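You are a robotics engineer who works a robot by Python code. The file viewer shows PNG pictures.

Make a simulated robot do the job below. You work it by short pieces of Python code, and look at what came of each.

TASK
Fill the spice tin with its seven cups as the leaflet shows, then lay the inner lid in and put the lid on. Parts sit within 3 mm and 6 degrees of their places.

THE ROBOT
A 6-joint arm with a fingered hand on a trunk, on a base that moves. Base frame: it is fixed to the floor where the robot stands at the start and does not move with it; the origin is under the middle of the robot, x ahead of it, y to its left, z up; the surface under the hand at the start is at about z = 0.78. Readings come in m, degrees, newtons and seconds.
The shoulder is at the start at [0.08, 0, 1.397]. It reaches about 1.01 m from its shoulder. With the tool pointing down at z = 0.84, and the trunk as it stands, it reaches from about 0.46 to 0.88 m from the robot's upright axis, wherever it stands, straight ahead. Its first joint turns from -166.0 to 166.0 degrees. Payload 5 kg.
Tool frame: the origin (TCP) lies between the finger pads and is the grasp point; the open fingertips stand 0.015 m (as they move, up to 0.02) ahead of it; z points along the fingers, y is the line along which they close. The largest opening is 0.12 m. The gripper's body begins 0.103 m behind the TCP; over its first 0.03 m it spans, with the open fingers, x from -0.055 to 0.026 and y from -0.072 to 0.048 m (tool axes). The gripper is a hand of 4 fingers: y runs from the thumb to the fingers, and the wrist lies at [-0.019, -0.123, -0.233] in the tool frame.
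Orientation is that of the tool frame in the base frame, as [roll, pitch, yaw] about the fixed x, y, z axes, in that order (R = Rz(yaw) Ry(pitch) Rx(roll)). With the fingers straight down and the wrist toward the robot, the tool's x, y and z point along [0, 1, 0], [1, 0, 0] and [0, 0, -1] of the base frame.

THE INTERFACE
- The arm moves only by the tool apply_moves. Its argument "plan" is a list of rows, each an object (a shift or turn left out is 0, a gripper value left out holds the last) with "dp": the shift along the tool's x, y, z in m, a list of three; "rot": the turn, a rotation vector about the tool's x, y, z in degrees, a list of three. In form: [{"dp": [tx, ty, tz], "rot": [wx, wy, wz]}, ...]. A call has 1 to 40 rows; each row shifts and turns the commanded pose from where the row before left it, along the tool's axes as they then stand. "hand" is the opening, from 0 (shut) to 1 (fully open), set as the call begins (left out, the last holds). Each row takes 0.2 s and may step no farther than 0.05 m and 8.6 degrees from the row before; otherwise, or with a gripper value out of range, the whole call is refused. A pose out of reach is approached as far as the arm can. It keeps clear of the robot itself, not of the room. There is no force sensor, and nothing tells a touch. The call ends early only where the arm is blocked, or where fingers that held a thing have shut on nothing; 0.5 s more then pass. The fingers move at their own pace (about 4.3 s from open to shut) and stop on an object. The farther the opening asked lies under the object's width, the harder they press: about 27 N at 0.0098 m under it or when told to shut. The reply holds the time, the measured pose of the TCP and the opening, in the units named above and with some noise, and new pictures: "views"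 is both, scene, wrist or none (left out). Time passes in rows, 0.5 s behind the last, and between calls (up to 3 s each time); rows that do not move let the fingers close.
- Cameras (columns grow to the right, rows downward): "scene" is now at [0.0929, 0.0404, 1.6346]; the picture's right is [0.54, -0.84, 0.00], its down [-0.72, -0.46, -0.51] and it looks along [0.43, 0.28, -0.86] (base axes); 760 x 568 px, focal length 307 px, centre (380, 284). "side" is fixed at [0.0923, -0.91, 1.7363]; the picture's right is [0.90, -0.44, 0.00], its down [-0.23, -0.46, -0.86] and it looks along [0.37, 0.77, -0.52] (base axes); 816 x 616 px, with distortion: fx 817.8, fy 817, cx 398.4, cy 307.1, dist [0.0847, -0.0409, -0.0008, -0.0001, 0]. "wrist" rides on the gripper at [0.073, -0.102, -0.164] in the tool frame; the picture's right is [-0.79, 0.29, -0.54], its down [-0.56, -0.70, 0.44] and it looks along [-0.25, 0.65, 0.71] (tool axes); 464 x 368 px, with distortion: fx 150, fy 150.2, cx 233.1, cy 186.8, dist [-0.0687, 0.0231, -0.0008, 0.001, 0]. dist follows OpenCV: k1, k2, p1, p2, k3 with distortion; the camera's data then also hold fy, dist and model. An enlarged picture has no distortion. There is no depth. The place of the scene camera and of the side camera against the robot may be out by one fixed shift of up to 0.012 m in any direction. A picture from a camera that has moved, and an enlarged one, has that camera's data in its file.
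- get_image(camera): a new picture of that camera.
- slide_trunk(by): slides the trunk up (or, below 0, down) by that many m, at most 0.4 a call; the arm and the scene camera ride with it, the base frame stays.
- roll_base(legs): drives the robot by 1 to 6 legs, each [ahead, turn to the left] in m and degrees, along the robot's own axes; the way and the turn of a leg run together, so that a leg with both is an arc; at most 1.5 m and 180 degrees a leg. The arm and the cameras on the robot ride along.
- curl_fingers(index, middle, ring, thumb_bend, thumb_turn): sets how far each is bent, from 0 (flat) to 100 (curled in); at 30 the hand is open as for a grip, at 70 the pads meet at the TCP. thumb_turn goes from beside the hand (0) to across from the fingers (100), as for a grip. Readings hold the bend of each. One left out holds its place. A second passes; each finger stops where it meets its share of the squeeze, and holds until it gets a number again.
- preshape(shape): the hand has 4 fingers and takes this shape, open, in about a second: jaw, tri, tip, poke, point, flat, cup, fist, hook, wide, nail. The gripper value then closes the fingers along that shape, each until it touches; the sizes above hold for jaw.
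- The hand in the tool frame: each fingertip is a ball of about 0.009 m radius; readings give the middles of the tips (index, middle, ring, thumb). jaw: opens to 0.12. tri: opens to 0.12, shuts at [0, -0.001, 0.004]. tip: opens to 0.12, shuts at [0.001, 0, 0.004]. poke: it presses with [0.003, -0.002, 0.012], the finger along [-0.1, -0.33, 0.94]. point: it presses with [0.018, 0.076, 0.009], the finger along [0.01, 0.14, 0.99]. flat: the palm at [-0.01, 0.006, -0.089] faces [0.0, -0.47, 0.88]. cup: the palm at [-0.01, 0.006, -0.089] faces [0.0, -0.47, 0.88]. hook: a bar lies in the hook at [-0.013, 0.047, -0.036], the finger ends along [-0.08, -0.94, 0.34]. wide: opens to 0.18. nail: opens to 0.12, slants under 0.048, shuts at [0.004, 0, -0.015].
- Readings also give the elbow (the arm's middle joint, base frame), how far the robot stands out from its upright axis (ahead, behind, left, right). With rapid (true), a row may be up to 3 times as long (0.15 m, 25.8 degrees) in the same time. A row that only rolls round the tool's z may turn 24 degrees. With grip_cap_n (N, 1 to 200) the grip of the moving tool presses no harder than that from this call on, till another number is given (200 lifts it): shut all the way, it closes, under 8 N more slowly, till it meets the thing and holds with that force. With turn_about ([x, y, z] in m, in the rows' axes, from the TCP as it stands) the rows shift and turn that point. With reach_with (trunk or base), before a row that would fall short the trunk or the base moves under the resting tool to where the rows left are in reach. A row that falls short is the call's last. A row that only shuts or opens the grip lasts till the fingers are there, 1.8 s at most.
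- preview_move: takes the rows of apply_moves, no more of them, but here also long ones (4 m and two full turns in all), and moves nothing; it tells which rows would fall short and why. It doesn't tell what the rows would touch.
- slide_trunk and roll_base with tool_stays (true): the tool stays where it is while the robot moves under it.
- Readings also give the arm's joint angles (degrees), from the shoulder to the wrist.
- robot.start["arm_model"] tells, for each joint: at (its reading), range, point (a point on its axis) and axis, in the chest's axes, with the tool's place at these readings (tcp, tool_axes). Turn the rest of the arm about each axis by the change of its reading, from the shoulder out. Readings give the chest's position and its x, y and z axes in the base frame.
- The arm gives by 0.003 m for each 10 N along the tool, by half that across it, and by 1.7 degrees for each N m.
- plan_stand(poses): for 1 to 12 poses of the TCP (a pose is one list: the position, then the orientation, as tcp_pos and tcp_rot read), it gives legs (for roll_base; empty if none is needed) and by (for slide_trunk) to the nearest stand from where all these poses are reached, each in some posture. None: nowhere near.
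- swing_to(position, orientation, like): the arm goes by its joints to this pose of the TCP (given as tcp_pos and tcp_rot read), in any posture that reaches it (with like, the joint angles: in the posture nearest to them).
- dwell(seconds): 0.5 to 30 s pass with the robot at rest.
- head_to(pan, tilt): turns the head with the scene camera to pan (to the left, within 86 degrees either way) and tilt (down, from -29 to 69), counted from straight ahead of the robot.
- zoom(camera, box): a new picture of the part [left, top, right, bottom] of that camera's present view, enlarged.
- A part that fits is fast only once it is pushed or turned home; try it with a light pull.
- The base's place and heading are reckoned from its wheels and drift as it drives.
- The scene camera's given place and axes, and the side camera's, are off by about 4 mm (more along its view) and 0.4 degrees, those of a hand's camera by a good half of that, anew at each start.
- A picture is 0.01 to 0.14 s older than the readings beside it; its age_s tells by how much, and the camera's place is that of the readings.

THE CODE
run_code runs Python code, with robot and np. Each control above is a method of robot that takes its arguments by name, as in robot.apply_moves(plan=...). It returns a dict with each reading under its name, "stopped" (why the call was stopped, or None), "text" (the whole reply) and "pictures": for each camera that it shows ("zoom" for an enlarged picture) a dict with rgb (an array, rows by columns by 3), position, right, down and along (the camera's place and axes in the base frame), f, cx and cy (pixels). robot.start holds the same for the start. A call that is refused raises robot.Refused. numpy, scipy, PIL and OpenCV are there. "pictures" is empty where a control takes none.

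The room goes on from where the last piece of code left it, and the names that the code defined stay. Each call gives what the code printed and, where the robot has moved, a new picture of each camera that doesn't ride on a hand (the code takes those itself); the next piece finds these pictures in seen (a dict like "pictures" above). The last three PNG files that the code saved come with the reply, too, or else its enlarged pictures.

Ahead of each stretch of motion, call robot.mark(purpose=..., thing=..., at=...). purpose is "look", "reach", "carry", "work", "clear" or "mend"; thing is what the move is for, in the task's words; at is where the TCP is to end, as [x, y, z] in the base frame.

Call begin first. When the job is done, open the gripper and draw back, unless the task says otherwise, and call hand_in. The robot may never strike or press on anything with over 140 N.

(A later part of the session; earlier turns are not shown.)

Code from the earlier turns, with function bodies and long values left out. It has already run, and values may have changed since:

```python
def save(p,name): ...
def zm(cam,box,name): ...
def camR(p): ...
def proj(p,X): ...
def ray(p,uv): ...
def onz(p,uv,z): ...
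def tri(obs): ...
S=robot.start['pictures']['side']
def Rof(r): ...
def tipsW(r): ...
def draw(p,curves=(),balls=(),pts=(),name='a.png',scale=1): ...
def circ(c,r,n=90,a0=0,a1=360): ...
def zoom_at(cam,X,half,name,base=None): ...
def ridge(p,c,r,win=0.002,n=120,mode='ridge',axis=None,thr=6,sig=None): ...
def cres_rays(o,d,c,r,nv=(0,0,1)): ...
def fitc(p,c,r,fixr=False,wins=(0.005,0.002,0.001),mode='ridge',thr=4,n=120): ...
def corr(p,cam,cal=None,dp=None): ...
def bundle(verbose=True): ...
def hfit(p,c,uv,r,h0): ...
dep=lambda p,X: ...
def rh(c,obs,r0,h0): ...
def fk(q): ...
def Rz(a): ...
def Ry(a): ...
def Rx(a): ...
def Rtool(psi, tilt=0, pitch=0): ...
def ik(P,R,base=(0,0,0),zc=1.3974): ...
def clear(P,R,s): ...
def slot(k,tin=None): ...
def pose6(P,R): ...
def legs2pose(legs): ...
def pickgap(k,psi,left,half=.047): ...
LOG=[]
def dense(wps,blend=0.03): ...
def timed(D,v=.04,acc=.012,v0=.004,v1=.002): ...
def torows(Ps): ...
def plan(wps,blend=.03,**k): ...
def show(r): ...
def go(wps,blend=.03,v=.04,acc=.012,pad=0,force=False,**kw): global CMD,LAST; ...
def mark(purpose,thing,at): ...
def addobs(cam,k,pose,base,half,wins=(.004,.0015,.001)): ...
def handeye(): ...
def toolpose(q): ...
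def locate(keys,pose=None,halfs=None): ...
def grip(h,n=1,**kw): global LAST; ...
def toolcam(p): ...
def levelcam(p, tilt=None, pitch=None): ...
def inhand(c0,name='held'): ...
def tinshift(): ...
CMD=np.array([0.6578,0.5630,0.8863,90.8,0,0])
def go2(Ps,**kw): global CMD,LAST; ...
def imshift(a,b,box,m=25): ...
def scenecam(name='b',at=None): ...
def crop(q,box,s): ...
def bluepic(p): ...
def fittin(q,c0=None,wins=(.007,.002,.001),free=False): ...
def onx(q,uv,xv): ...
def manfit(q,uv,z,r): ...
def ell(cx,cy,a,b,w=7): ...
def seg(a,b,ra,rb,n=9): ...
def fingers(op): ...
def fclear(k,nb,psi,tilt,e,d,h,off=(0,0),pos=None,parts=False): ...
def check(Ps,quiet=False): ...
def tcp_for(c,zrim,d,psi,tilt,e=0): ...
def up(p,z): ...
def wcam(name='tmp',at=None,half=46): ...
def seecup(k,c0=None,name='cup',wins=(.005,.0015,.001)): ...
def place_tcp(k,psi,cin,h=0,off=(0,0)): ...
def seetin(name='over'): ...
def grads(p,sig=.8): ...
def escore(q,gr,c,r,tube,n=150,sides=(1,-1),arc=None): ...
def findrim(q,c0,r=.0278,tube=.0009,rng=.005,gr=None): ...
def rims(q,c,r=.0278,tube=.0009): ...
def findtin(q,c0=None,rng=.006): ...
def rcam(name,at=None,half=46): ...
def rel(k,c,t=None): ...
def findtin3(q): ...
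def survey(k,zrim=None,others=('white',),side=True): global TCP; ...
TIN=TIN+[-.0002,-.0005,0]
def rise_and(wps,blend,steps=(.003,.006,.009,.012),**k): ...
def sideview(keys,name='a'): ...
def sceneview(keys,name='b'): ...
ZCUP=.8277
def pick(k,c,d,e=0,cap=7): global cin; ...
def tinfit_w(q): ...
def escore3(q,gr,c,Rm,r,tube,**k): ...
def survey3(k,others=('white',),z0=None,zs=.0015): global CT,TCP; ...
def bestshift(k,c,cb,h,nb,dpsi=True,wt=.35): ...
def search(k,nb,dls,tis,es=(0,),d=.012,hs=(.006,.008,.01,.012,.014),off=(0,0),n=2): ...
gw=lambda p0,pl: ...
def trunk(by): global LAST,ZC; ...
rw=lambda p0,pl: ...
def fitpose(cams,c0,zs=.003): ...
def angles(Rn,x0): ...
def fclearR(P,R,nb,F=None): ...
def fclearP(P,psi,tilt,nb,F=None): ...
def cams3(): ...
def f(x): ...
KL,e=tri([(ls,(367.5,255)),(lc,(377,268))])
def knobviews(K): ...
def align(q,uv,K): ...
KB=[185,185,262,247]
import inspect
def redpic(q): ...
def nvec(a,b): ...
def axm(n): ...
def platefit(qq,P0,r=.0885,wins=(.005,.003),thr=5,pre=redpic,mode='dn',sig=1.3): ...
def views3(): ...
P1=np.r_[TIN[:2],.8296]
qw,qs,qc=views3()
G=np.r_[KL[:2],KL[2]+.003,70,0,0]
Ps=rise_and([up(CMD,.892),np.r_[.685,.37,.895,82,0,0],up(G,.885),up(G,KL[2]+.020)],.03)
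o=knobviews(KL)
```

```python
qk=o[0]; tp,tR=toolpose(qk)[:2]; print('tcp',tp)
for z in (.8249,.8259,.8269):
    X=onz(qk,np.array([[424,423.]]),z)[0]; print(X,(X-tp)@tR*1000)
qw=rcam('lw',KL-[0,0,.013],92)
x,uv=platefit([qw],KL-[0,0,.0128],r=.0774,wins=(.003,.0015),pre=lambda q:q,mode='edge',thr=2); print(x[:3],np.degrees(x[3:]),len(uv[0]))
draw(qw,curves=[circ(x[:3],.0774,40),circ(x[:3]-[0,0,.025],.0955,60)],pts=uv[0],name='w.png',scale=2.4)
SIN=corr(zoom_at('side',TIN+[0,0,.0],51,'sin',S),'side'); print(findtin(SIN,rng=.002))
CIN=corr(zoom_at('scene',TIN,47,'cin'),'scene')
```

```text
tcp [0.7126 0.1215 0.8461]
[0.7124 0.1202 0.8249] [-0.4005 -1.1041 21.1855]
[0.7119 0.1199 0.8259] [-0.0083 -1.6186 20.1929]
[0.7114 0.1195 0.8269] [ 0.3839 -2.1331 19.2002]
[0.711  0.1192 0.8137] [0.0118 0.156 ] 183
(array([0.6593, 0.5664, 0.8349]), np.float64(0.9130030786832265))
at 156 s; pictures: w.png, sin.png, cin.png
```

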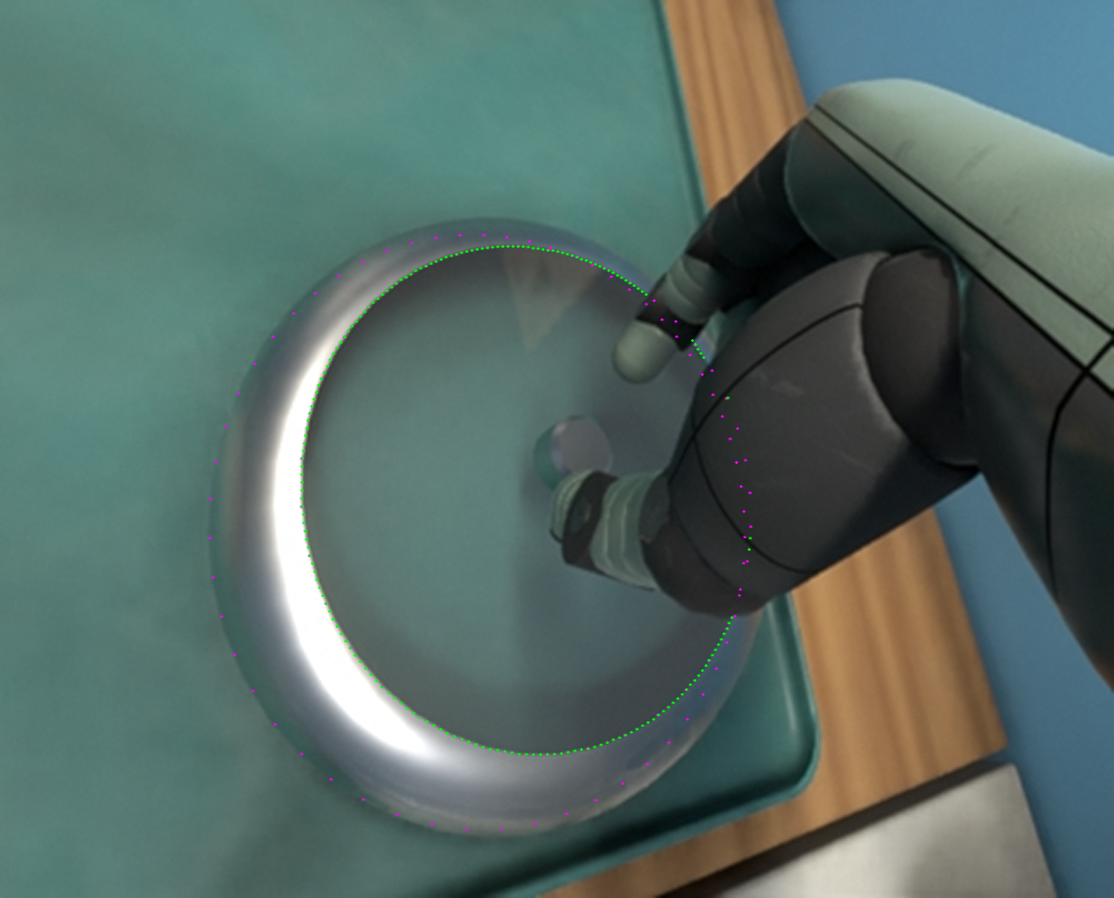

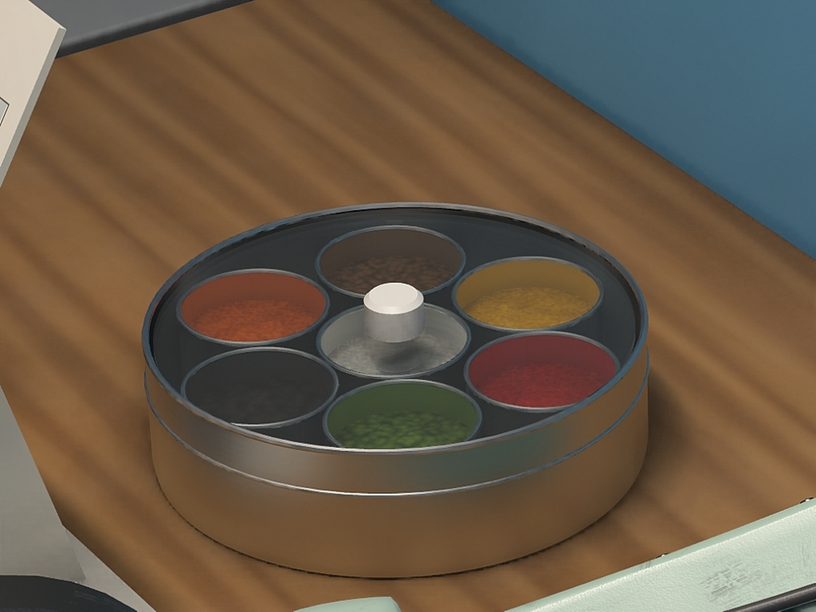

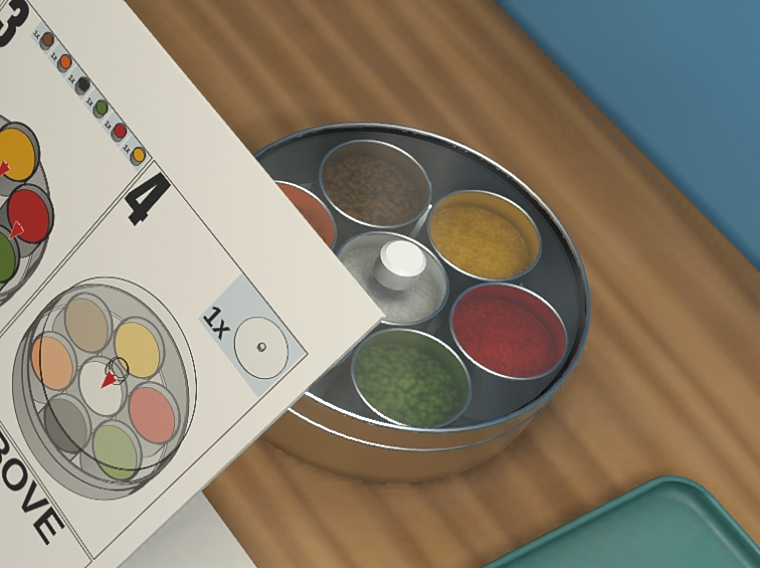

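```python
tc,s=findtin(CIN,TIN+[.002,.0025,0],rng=.002); qc=dict(CIN); qc['position']=CIN['position']-(tc-TIN)
ts,s=findtin(SIN,rng=.002); qs=dict(SIN); qs['position']=SIN['position']-(ts-TIN)
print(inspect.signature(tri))
def tri2(obs):
    A=np.zeros((3,3)); b=np.zeros(3)
    for q,u in obs:
        d=ray(q,np.array([u],float))[0]; d=d/np.linalg.norm(d); M=np.eye(3)-np.outer(d,d); A+=M; b+=M@q['position']
    return np.linalg.solve(A,b)
KIN=tri2([(qs,(393.5,295)),(qc,(403,255))]); print('inner knob top',KIN,(KIN-TIN)*1000)
for k in ('white','brown','orange','black','green','red','yellow'):
    c0=np.r_[slot(k)[:2],ZCUP]; c,s=findrim(qs,c0,rng=.003); print(k,np.round((c-c0)*1000,1),round(s,2))
R=Rtool(*CMD[3:]); d=R@np.array([-.0004,-.0003,.0170])
Ps=np.array([CMD+np.r_[d,0,0,0]*f for f in (0,.25,.58,.85,1)])
r=go2(Ps)
o=knobviews(KL)
```

```text
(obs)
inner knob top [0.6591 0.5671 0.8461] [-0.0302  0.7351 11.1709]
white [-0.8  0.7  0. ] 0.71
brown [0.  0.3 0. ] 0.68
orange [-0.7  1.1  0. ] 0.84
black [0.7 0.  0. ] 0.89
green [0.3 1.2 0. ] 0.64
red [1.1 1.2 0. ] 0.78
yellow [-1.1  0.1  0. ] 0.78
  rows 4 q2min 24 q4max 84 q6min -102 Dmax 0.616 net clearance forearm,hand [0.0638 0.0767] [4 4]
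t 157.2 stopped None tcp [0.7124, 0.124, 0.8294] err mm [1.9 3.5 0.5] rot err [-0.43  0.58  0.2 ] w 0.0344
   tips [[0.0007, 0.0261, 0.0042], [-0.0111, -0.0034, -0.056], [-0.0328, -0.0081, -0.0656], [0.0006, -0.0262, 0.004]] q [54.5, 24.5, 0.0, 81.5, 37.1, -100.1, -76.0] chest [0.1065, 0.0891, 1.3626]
at 157 s; pictures: scene, side, kw.png, ks.png, kc.png
```

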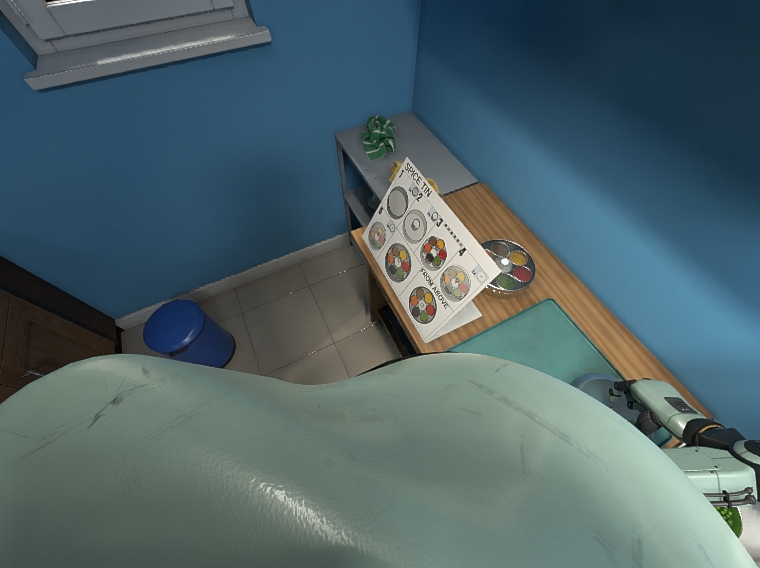

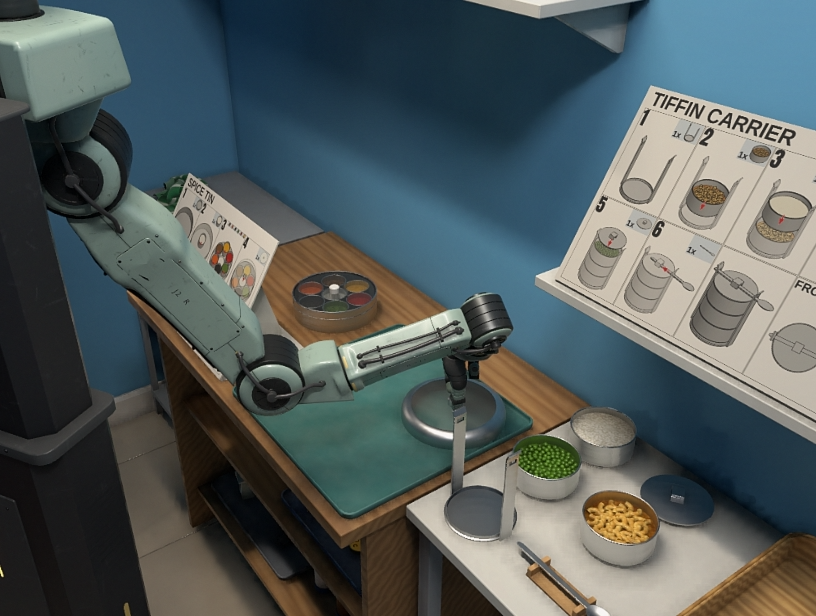

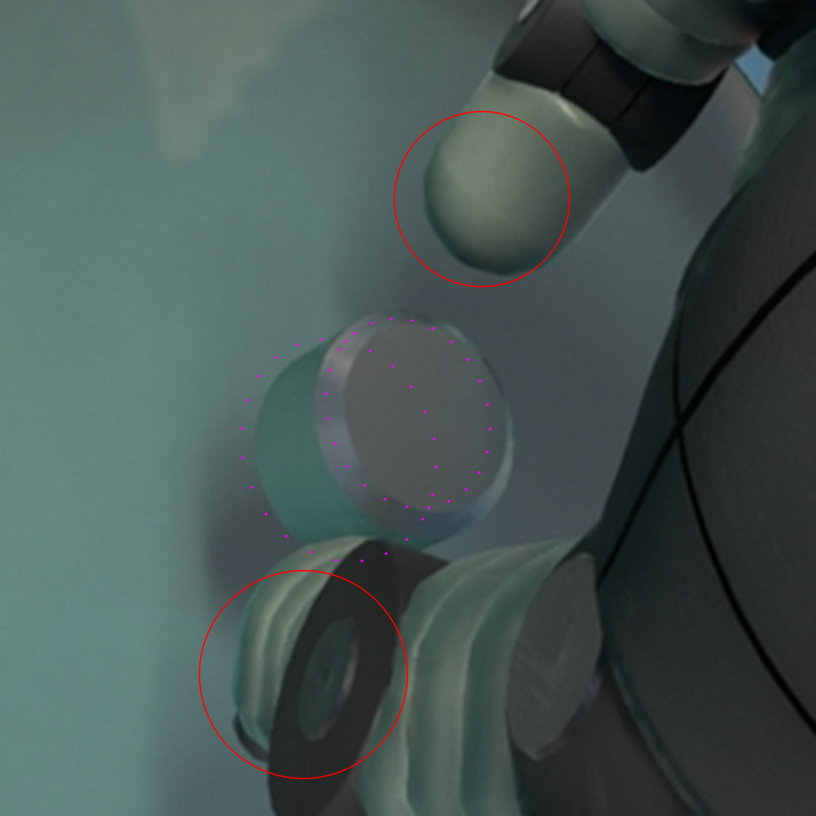

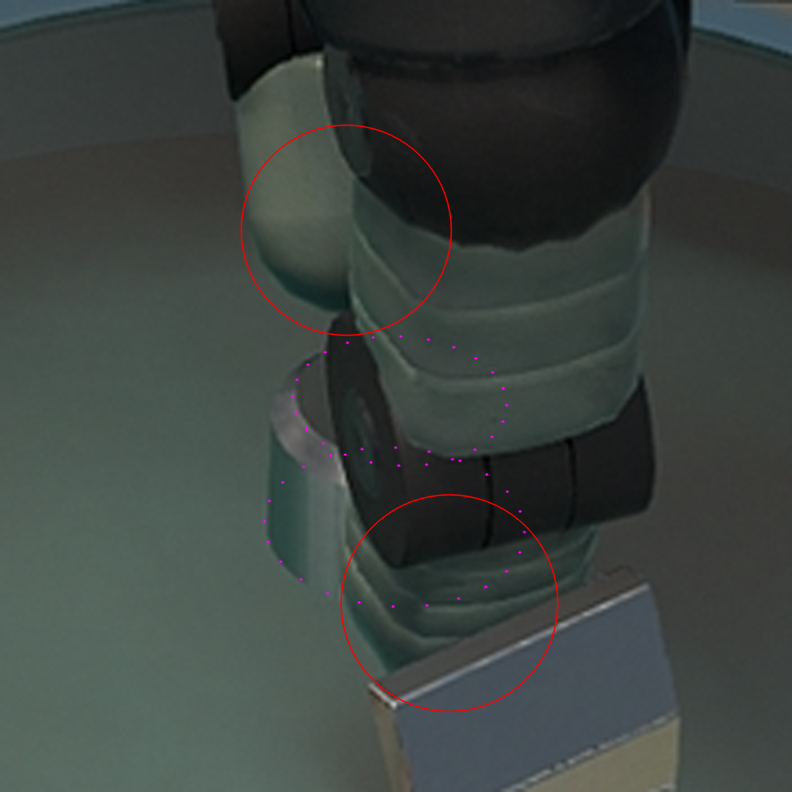

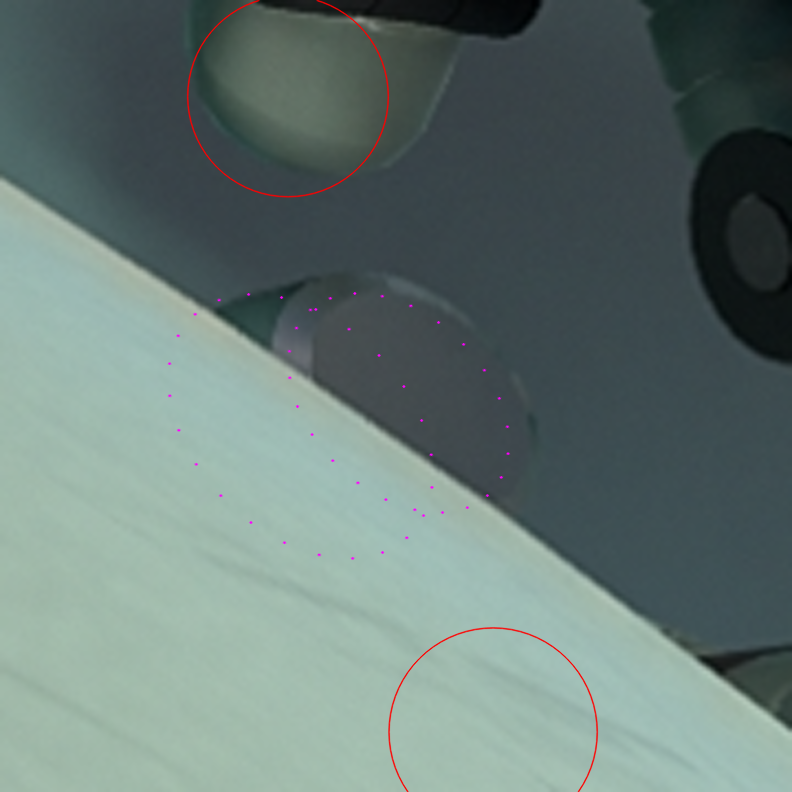

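```python
def lidtool(name='lw',guess=(0,-.002,.015),show_=False):
    R=Rtool(*CMD[3:]); q=rcam(name,CMD[:3]+R@np.array(guess),92); tp,tR=toolpose(q)[:2]
    x,uv=platefit([q],tp+tR@np.array(guess),r=.0774,wins=(.003,.0015),pre=lambda q:q,mode='edge',thr=2)
    n=nvec(*x[3:]); print('window in tool mm',np.round((x[:3]-tp)@tR*1000,1),'normal in tool deg',np.round(np.degrees((n@tR)[:2]),2),'world',x[:3],'tilt',np.round(np.degrees(x[3:]),2),len(uv[0]))
    if show_: draw(q,curves=[circ([0,0,0],.0774,40)@axm(n).T+x[:3]],pts=uv[0],name=name+'.png',scale=2.4)
    return (x[:3]-tp)@tR,n@tR,q
c,n,q=lidtool()
qk=o[0]; tp,tR=toolpose(qk)[:2]
for z in (.8259,.8269):
    X=onz(qk,np.array([[427,418.]]),z)[0]; print(X,(X-tp)@tR*1000)
```

```text
window in tool mm [ 1.  -1.9 15.8] normal in tool deg [ 0.19 -0.27] world [0.7113 0.1203 0.8138] tilt [0.18 0.05] 178
[0.7122 0.1206 0.8259] [ 0.2671 -1.2896  3.6193]
[0.7116 0.1203 0.8269] [ 0.6971 -1.8578  2.6255]
at 157 s; pictures: lw.png
```

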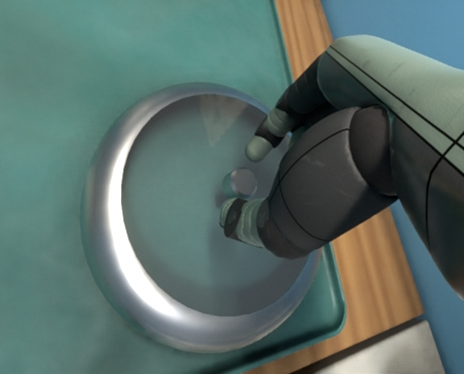

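```python
r=go2(np.array([CMD,CMD+[0,0,-.0017,0,0,0]]))
c,n,q=lidtool()
r=grip(0,grip_cap_n=12)
c,n,q=lidtool()
LREF=zm('wrist',KB,'k1')
```

```text
rows 1 q2min 24 q4max 82 q6min -100 Dmax 0.617 net clearance forearm,hand [0.0629 0.0759] [1 1]
t 157.7 stopped None tcp [0.7106, 0.124, 0.8292] err mm [0.1 3.5 2. ] rot err [-0.43  0.58  0.2 ] w 0.0344
   tips [[0.0007, 0.0261, 0.0042], [-0.0111, -0.0034, -0.056], [-0.0328, -0.0081, -0.0656], [0.0006, -0.0262, 0.004]] q [54.5, 24.3, 0.0, 81.6, 37.0, -100.0, -76.1] chest [0.1065, 0.0891, 1.3626]
window in tool mm [-0.  -1.8 14.5] normal in tool deg [ 0.22 -0.22] world [0.7108 0.1204 0.8141] tilt [0.3  0.14] 174
t 159.2 stopped None tcp [0.711, 0.1245, 0.8292] err mm [0.5 4.  2. ] rot err [-0.43  0.58  0.2 ] w 0.0188
   tips [[0.0021, 0.0163, 0.0051], [-0.0114, -0.0039, -0.0606], [-0.0322, -0.008, -0.0714], [0.0004, -0.0203, 0.0036]] q [54.4, 24.3, 0.0, 81.6, 37.0, -99.9, -76.0] chest [0.1065, 0.0892, 1.3626]
   bend [64.0, 96.0, 98.0, 63.0, 100.0]
window in tool mm [ 0.1 -1.  14.6] normal in tool deg [ 0.45 -0.4 ] world [0.7125 0.1203 0.8129] tilt [-0.1  0.1] 186
at 159 s; pictures: scene, side, lw.png, k1.png
```

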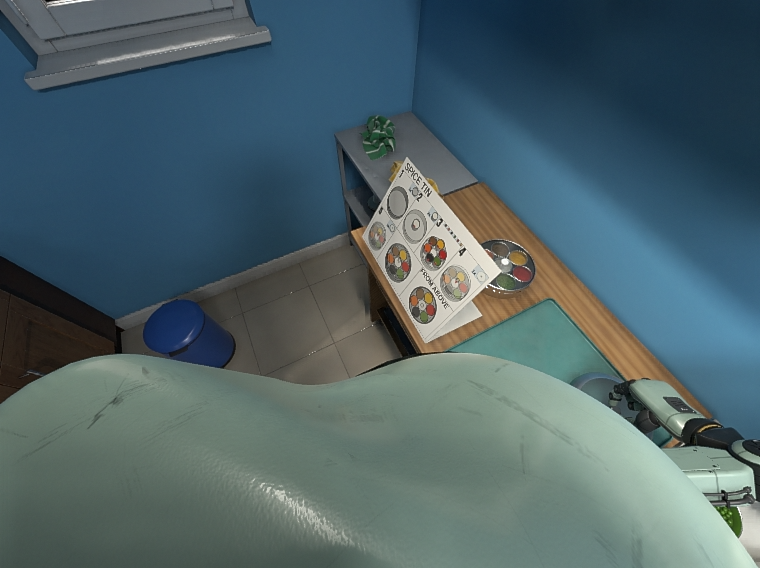

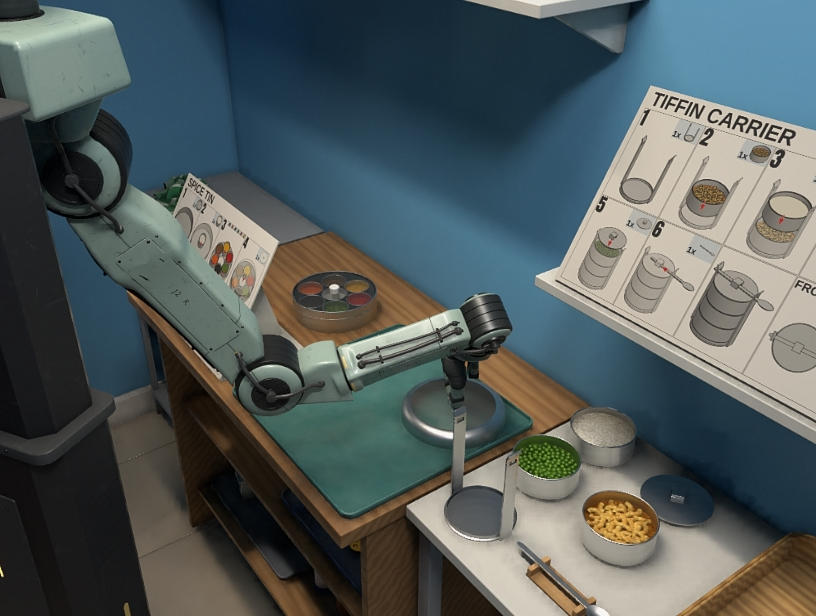

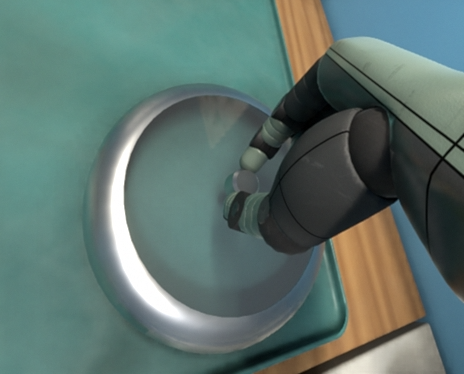

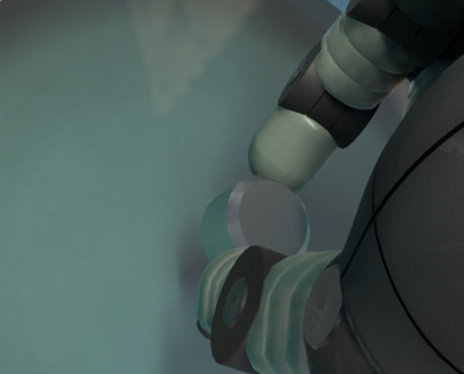

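```python
mark('carry','lid',[.6585,.566,.865])
Ps=np.array([CMD+[0,0,z,0,0,0] for z in (0,.002,.006,.010,.012)])
r=go2(Ps)
c,n,q=lidtool(show_=True)
print(imshift(LREF,zm('wrist',KB,'k1'),(205,175,315,245),m=10))
qs=zoom_at('side',KL,51,'a',S)
```

```text
rows 4 q2min 24 q4max 83 q6min -101 Dmax 0.617 net clearance forearm,hand [0.0629 0.0759] [0 0]
t 160.7 stopped stopped in row 4: the held thing left the tool; the commanded pose is now the measured one tcp [0.7118, 0.1246, 0.8414] err mm [1.3 4.1 2.2] rot err [-0.43  0.58  0.2 ] w 0.0038
   tips [[0.0016, 0.0113, 0.0047], [-0.0116, -0.0038, -0.0544], [-0.0328, -0.0068, -0.0659], [0.0003, -0.0126, 0.003]] q [54.4, 24.7, 0.0, 83.1, 37.2, -101.4, -74.9] chest [0.1066, 0.0891, 1.3626]
t: 160.7
tcp_pos: [0.7118, 0.1246, 0.8414]
tcp_rot: [-179.4, -0.4, 160.2]
grip_width: 0.0038
shape: tip
bend: [68.0, 93.0, 95.0, 69.0, 100.0]
fingertips: [[0.0016, 0.0113, 0.0047], [-0.0116, -0.0038, -0.0544], [-0.0328, -0.0068, -0.0659], [0.0003, -0.0126, 0.003]]
joint angles: [54.4, 24.7, 0.0, 83.1, 37.2, -101.4, -74.9]
elbow: [0.3656, 0.0883, 1.0096]
joints allow a turn about the tool's z of: [160.0, -30.0]
trunk travel left (down, up): [-0.642, 0.198]
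robot x, y, heading: [0.1064, 0.0877, 40.0]
stands out: [0.554, 0.296, 0.338, 0.504]
chest position: [0.1066, 0.0891, 1.3626]
chest axes: [[0.7677, 0.6408, -0.0001], [-0.6408, 0.7677, 0.0002], [0.0003, -0.0001, 1.0]]
head pan, tilt: [32.6, 59.0]
stopped in row 4: the held thing left the tool; the commanded pose is now the measured one
Traceback (most recent call last):
  File "code96", line 3, in <module>
    r=go2(Ps)
  File "code28", line 16, in go2
    if r['stopped']: print(r['text']); raise RuntimeError('stopped')
                                       ^^^^^^^^^^^^^^^^^^^^^^^^^^^^^
RuntimeError: stopped
at 161 s; pictures: scene, side
```

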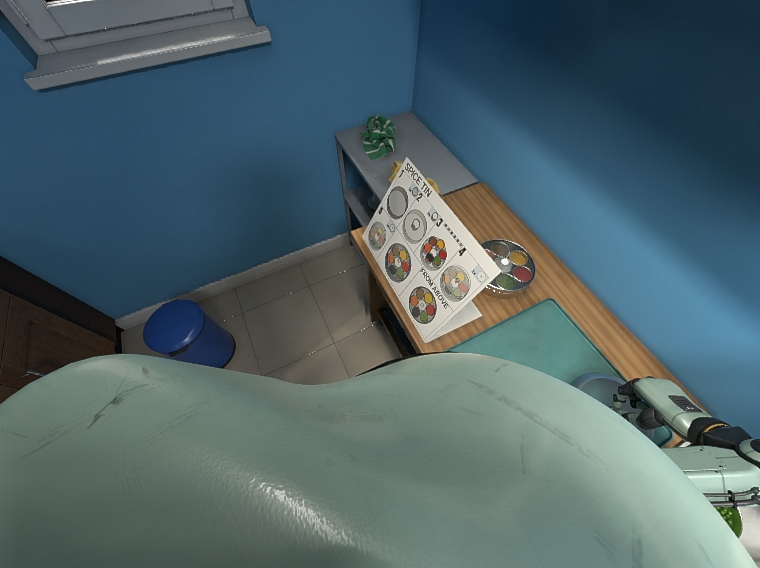

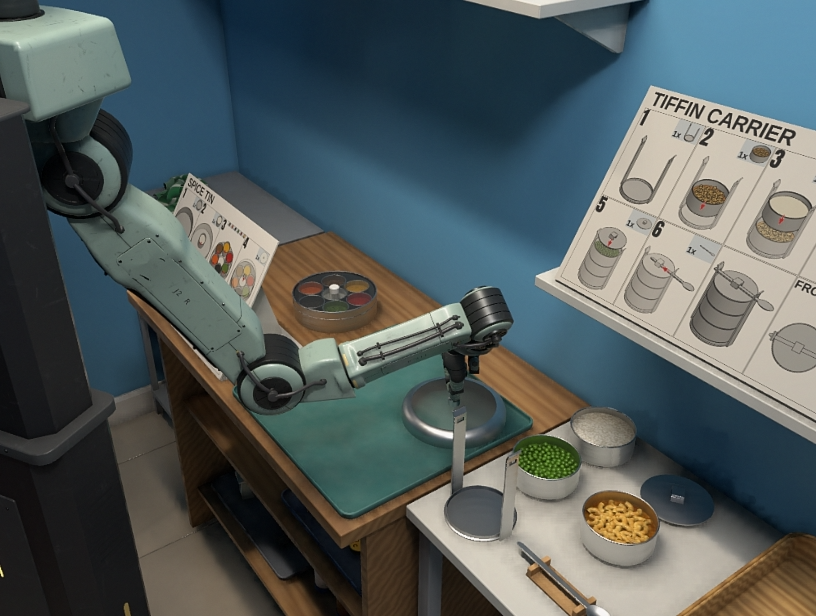

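```python
c,n,q=lidtool(guess=(0,0,.027))
o=knobviews(KL)
```

```text
window in tool mm [-0.1 -1.  26.6] normal in tool deg [ 0.28 -0.25] world [0.7118 0.1212 0.8142] tilt [0.21 0.17] 186
at 161 s; pictures: kw.png, ks.png, kc.png
```

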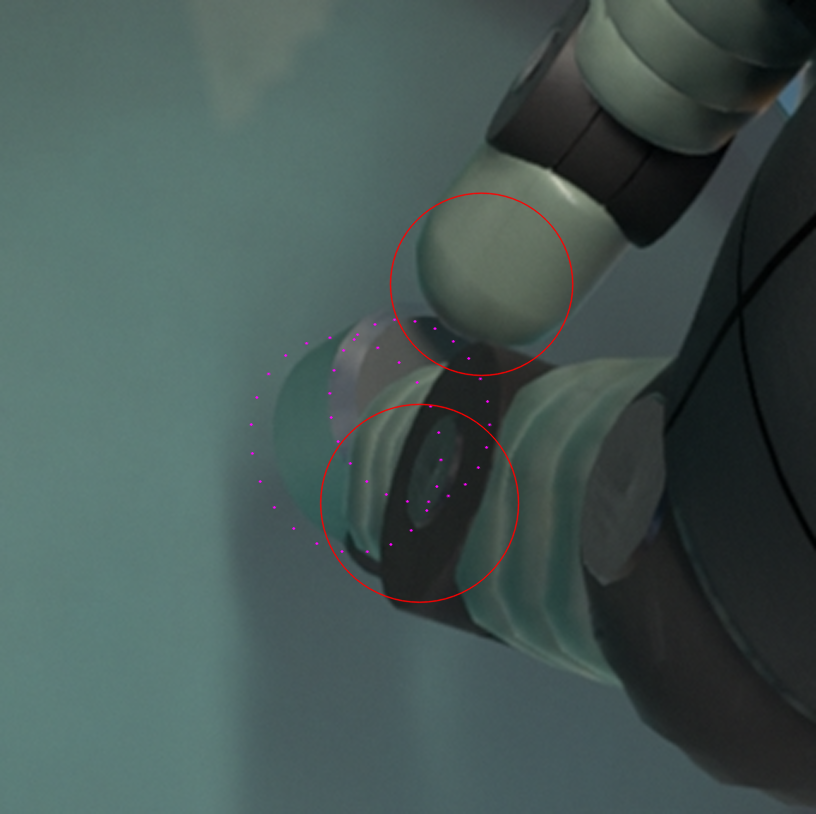

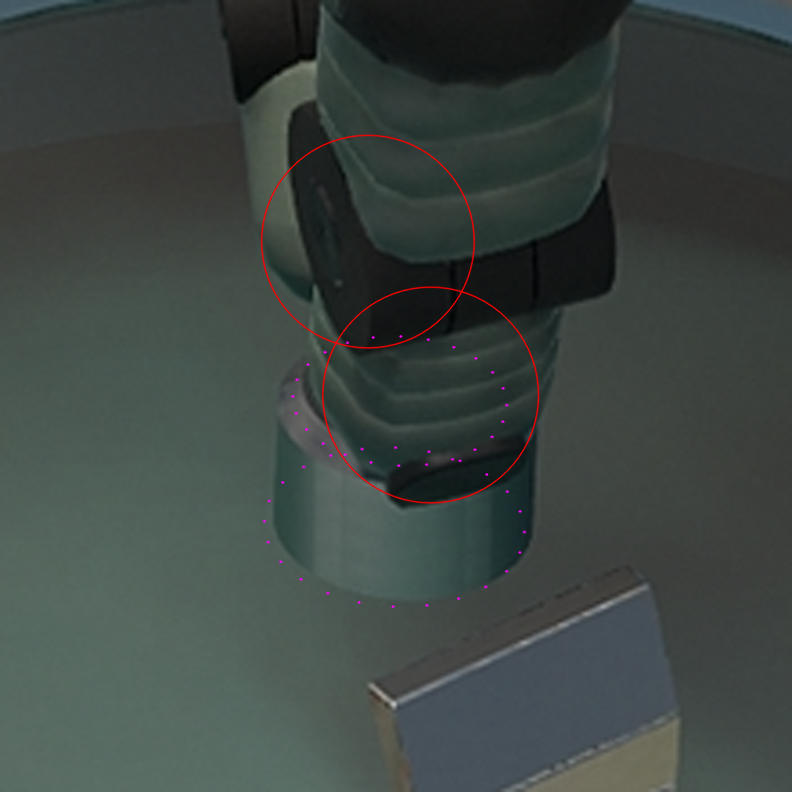

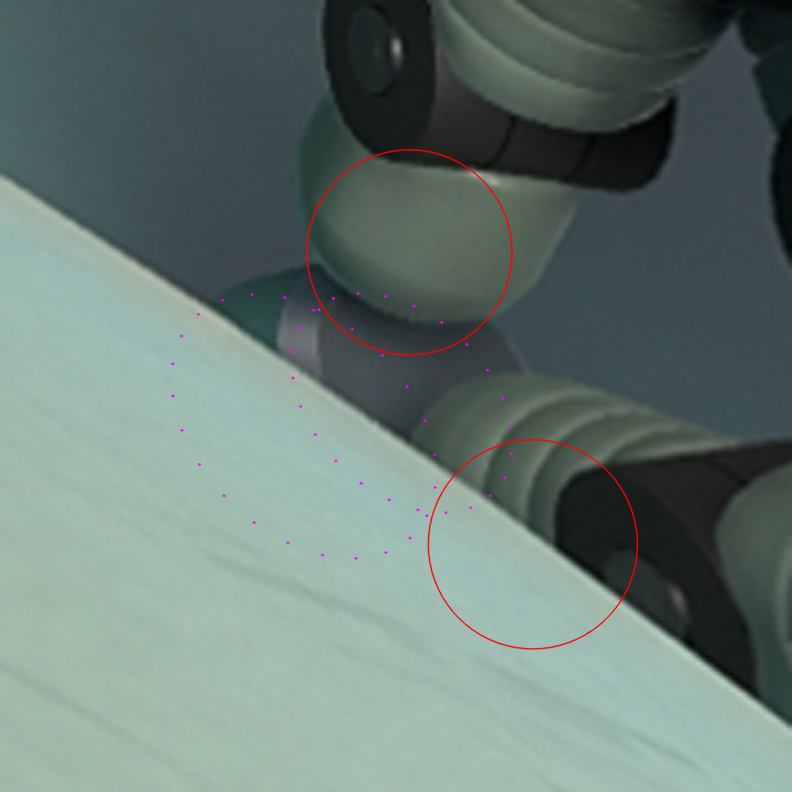

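```python
mark('mend','lid',np.r_[CMD[:2],.822])
r=robot.preshape(shape='nail'); LAST=r; show(r)
r=grip(.032/.12,n=2)
c,n,q=lidtool(guess=(0,0,.027))
def kv(K):
    qw=rcam('kw',K,36); qs=corr(zoom_at('side',K,51,'ks',S),'side'); qc=corr(zoom_at('scene',K,47,'kc'),'scene'); qc['position']=qc['position']-[.002,.002,0]
    out=[]; tp0,tR=toolpose(qw)[:2]
    for q,n,h,s in ((qw,'kw',180,2.4),(qs,'ks',130,3.2),(qc,'kc',150,2.8)):
        u=proj(q,K+[0,0,.006])[0].astype(int); H,W=q['rgb'].shape[:2]; q=crop(q,(max(0,u[0]-h),max(0,u[1]-h),min(W,u[0]+h),min(H,u[1]+h)),s); out.append(q)
        q=dict(q); q['rgb']=np.clip(q['rgb']*1.5,0,255)
        tp=tp0+np.array(LAST['fingertips'])[[0,3]]@tR.T
        draw(q,balls=[(t,.009) for t in tp],name=n+'.png')
    return out
o=kv(KL)
```

```text
t 161.6 stopped None tcp [0.7117, 0.1247, 0.8414] err mm [1.2 4.2 2.2] rot err [-0.43  0.58  0.2 ] w 0.1113
   tips [[-0.0004, 0.0637, 0.0051], [-0.0116, -0.0038, -0.0544], [-0.0328, -0.0068, -0.0659], [0.0009, -0.0657, 0.0041]] q [54.4, 24.7, 0.0, 83.1, 37.2, -101.4, -74.9] chest [0.1065, 0.0891, 1.3626]
t 164.6 stopped None tcp [0.7117, 0.1246, 0.8414] err mm [1.2 4.1 2.2] rot err [-0.43  0.58  0.2 ] w 0.0312
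   tips [[0.0037, 0.023, -0.0157], [-0.0123, -0.0042, -0.0571], [-0.0327, -0.0095, -0.0669], [0.0034, -0.0251, -0.0169]] q [54.4, 24.7, 0.0, 83.1, 37.2, -101.4, -74.9] chest [0.1065, 0.0891, 1.3626]
   bend [71.0, 94.0, 96.0, 48.0, 100.0]
window in tool mm [-0.2 -1.  26.6] normal in tool deg [ 0.31 -0.3 ] world [0.7118 0.1212 0.8143] tilt [0.16 0.13] 171
at 165 s; pictures: scene, side, kw.png, ks.png, kc.png
```

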